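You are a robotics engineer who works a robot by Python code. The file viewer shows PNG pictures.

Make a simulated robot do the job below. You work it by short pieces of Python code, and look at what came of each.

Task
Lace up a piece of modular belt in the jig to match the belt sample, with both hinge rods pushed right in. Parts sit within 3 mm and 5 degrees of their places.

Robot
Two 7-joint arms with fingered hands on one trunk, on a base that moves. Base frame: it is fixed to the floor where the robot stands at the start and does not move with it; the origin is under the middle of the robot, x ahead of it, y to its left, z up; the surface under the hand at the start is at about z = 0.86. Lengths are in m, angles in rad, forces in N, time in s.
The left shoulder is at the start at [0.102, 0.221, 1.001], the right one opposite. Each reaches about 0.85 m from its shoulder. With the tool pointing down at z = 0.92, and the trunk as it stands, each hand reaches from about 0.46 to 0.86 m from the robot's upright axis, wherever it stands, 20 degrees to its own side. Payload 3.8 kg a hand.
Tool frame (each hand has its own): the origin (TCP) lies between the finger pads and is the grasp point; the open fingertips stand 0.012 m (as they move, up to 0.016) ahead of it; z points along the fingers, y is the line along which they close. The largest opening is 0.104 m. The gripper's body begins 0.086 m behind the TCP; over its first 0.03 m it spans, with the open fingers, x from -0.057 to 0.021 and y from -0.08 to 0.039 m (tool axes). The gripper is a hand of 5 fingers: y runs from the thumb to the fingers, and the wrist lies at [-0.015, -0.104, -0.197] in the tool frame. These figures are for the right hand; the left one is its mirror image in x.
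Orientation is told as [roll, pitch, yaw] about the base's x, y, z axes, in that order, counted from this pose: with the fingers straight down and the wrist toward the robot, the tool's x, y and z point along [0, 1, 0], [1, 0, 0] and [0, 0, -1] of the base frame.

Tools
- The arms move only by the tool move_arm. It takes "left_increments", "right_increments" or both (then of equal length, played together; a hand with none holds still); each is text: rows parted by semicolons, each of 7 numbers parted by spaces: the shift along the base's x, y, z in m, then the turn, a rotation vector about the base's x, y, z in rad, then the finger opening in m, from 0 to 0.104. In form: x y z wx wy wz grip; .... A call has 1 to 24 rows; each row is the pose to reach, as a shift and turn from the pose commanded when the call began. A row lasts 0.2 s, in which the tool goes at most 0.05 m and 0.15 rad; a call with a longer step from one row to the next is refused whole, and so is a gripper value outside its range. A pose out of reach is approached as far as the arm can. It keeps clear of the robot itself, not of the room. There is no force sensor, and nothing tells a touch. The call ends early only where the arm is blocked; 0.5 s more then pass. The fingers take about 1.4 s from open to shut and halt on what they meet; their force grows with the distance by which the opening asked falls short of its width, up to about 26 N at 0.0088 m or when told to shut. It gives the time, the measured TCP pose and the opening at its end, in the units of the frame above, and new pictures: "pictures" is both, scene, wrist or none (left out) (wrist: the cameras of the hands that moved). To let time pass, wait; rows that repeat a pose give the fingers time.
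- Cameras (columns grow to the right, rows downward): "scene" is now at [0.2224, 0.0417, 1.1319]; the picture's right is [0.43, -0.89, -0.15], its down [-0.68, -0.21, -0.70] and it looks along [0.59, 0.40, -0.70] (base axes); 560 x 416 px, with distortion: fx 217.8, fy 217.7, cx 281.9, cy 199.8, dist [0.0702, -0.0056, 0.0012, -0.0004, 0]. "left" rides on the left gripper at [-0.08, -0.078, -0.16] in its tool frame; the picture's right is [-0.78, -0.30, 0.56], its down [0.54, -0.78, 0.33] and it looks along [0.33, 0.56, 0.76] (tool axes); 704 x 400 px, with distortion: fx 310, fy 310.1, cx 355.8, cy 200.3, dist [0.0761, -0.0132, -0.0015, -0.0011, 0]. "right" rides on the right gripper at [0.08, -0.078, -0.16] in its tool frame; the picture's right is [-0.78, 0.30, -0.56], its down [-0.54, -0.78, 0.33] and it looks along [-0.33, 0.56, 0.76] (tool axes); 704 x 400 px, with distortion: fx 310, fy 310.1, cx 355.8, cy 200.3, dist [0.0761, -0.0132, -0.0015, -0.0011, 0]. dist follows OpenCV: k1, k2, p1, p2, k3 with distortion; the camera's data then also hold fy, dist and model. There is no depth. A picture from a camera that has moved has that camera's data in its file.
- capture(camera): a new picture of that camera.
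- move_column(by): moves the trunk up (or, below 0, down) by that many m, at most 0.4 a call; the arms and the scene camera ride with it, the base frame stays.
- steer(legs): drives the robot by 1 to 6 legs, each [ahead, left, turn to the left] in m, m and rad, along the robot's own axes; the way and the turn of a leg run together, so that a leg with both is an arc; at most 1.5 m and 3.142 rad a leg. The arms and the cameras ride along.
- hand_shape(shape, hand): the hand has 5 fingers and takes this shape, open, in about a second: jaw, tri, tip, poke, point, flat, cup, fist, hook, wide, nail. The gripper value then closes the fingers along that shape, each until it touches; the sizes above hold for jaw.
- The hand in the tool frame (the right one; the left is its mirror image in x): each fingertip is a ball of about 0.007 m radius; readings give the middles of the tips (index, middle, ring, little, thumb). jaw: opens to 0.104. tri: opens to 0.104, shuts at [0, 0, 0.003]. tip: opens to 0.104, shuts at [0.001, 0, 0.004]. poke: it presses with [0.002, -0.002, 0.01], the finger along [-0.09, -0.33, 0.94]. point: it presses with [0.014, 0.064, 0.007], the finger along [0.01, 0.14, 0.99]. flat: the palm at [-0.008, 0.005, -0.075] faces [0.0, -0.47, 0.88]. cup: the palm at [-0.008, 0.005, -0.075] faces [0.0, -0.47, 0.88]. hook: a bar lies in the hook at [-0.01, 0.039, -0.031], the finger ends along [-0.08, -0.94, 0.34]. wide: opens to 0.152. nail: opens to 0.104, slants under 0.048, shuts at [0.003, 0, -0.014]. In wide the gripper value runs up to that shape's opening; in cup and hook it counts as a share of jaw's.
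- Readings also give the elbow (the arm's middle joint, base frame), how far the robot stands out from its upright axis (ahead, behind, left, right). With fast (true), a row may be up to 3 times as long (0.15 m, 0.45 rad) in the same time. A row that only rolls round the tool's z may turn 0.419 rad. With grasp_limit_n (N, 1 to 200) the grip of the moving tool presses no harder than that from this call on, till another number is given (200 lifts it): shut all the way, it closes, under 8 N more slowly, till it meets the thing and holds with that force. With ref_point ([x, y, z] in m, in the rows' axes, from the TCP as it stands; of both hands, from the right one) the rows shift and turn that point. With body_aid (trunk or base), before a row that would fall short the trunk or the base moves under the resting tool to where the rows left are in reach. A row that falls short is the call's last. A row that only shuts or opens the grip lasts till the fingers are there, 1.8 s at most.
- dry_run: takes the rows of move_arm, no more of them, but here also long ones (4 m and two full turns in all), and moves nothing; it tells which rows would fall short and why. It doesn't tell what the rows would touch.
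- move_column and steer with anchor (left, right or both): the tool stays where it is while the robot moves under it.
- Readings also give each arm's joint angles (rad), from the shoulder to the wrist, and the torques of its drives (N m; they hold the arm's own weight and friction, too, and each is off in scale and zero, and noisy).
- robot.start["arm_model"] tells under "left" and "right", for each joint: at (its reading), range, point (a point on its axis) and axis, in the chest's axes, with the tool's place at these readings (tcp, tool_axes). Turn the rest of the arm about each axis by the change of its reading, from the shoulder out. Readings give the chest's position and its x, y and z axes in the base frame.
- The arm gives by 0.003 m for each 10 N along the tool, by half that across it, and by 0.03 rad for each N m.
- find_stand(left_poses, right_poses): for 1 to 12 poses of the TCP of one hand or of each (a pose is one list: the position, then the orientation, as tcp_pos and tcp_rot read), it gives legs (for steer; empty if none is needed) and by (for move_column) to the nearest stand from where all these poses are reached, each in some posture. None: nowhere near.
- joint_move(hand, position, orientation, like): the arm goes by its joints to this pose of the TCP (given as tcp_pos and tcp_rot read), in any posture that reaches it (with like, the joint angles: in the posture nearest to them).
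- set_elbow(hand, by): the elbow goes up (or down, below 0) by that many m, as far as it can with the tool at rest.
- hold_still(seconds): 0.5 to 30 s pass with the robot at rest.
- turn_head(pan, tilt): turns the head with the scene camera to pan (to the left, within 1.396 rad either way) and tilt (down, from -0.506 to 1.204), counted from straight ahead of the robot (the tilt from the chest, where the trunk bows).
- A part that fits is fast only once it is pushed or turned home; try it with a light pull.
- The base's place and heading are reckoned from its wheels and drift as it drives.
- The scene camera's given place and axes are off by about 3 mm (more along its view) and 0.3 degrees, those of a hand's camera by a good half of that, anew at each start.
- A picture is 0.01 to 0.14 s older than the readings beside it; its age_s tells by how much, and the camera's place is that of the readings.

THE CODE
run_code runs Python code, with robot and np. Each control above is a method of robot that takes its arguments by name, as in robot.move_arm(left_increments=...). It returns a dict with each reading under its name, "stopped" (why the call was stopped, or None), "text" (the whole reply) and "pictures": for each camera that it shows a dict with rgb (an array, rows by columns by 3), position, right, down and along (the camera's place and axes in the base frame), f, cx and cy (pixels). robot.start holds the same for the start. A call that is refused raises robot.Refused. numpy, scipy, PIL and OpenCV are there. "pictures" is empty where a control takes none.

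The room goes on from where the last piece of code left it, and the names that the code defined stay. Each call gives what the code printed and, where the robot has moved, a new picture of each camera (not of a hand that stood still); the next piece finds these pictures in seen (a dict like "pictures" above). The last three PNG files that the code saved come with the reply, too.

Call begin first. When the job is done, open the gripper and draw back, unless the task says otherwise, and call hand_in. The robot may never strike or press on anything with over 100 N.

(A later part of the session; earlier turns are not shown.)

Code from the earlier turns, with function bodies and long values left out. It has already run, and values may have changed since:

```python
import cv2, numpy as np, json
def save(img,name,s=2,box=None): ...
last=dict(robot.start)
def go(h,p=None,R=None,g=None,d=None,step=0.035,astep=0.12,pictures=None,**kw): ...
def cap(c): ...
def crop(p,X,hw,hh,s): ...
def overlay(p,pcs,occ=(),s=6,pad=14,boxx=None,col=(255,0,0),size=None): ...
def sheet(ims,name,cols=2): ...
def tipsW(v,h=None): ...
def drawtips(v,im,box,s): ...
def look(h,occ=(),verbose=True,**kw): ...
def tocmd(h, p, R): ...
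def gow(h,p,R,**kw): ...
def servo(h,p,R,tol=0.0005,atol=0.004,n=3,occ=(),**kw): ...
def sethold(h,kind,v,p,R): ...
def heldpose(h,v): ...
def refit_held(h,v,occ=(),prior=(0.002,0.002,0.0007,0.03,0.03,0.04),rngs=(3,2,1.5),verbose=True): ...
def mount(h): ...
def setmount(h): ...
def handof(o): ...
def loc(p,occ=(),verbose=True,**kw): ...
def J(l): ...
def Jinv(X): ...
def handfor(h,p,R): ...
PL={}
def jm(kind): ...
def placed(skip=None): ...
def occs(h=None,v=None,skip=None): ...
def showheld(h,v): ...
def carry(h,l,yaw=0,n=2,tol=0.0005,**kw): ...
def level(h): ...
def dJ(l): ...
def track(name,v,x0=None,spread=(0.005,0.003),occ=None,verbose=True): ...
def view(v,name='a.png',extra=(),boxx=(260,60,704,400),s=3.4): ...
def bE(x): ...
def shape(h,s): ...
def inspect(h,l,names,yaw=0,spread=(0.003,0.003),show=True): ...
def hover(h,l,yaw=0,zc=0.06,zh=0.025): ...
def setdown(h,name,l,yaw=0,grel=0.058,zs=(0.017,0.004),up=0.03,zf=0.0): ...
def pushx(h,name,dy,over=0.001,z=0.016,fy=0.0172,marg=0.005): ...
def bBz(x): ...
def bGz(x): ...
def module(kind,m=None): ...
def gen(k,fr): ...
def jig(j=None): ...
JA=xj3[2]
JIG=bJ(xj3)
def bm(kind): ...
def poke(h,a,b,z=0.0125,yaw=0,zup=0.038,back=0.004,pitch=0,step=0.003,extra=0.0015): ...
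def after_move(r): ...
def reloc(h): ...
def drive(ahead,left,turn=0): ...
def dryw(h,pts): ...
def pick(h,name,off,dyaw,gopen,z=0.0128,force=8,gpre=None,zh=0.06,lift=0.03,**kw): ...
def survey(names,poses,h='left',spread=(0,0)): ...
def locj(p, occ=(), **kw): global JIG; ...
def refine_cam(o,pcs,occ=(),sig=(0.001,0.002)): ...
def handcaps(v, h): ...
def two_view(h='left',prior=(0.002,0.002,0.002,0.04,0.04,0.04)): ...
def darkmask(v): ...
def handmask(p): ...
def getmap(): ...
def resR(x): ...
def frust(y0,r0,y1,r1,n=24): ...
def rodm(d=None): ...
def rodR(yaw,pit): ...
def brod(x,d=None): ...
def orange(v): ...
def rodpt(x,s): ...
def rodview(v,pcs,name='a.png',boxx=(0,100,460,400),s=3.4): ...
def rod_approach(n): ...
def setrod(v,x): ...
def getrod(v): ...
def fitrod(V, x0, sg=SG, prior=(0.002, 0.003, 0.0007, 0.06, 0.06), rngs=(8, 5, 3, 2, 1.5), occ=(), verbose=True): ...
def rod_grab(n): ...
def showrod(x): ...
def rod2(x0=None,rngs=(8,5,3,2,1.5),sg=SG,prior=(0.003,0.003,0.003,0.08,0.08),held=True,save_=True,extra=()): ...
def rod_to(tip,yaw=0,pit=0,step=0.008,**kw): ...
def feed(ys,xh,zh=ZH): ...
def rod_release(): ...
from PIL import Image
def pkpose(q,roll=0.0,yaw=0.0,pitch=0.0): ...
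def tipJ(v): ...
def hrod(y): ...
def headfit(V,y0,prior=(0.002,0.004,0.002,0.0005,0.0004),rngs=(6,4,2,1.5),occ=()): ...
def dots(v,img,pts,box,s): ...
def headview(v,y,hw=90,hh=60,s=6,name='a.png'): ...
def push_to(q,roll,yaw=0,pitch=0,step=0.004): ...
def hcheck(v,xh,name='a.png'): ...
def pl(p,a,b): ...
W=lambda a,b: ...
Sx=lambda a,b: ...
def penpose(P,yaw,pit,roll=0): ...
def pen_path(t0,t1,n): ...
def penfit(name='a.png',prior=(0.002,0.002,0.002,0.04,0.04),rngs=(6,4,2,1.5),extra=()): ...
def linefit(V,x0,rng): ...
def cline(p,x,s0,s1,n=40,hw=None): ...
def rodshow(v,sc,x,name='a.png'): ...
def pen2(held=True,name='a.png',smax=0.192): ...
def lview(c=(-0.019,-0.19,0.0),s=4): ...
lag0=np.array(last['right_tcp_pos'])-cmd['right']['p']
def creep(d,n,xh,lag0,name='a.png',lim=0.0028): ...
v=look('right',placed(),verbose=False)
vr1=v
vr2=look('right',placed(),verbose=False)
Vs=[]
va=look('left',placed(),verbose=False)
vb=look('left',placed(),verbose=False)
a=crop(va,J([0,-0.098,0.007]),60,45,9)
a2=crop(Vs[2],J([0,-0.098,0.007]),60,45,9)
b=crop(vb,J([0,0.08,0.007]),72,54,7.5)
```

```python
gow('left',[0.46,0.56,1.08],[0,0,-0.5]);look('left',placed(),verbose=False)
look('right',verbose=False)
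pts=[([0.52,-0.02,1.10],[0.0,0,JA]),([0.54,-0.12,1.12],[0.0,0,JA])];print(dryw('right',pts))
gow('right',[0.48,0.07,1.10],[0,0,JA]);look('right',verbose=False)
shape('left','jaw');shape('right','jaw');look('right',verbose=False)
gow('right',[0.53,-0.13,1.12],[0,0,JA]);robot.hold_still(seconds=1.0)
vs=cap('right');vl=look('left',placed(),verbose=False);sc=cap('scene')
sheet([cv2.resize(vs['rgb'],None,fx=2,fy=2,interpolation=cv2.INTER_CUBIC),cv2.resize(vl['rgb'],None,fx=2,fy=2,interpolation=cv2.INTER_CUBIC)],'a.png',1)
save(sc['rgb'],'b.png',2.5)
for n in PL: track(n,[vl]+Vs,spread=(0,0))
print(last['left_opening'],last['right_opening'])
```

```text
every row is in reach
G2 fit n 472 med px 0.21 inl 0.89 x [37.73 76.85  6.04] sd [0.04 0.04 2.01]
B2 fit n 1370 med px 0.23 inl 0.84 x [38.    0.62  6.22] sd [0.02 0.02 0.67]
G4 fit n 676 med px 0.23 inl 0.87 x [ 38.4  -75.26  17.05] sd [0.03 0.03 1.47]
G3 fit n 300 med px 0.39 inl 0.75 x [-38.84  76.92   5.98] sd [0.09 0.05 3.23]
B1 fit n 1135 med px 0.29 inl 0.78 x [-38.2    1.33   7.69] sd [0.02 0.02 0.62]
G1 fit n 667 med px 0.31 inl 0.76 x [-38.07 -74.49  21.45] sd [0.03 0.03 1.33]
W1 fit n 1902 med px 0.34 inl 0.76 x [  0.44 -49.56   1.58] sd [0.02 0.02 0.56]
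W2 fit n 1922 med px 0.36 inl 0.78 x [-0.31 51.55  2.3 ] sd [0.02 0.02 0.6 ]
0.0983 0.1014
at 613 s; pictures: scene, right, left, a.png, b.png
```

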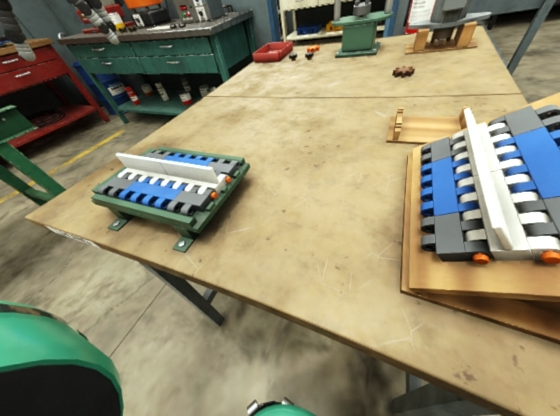

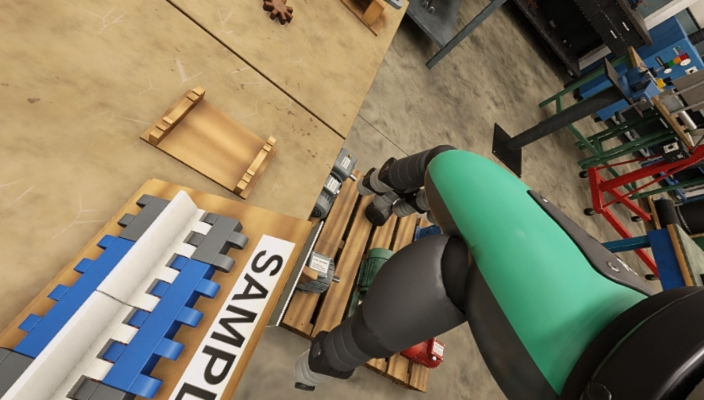

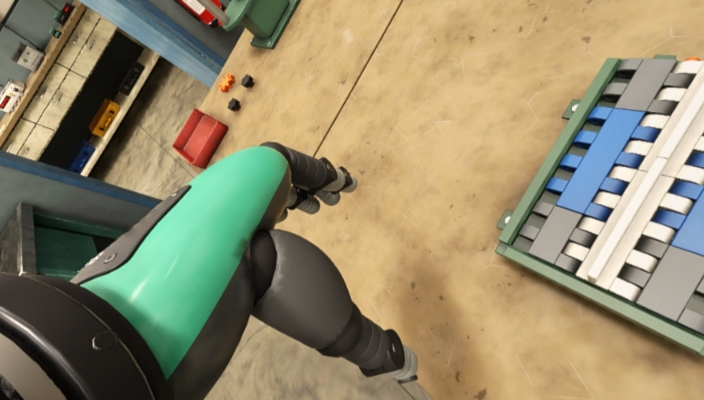

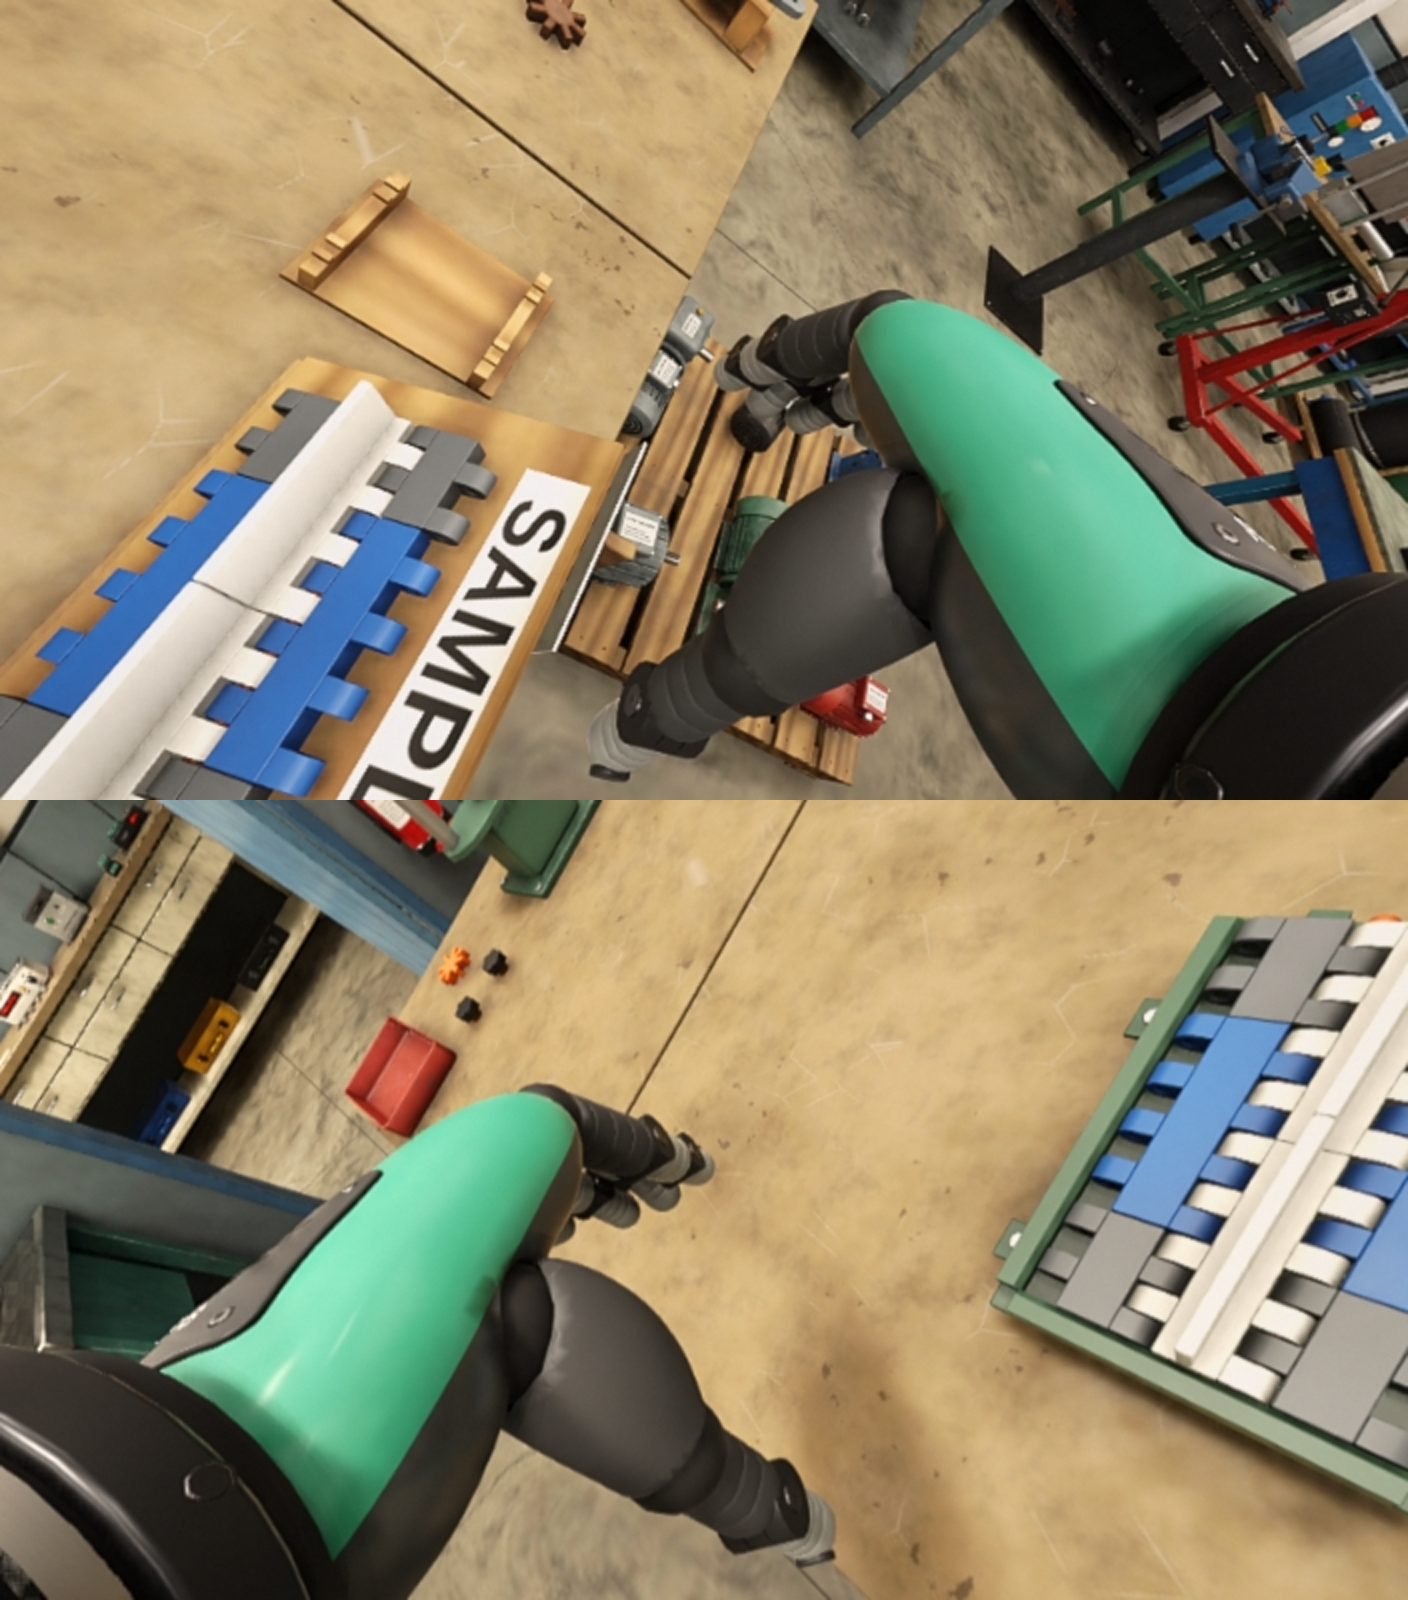

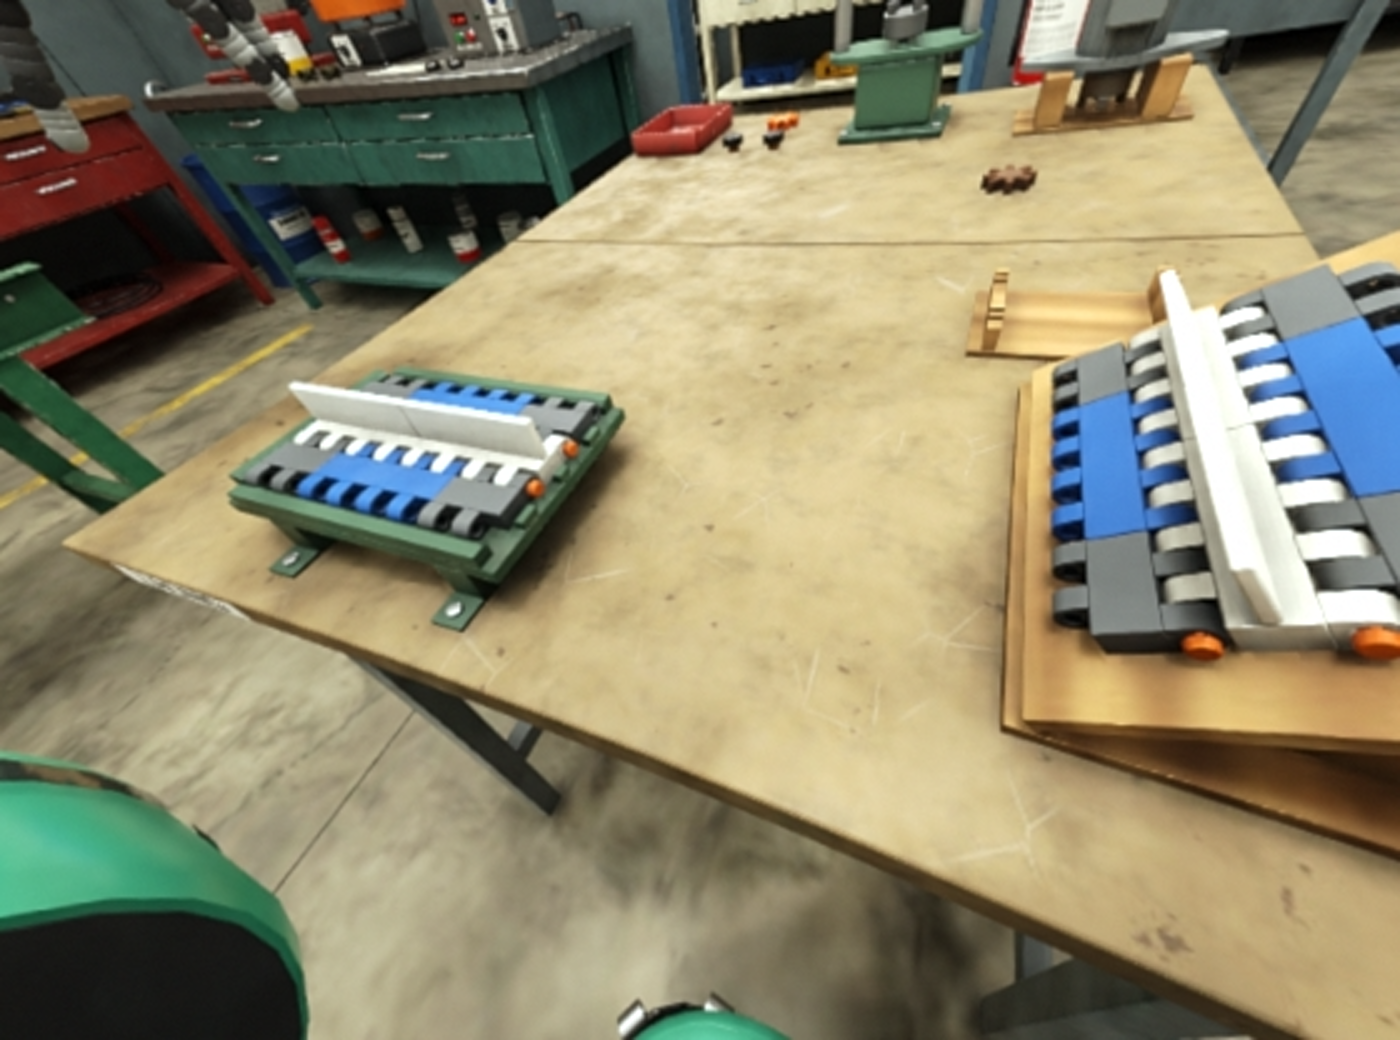

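Request:
hand_in()

```text
Handed in.
```

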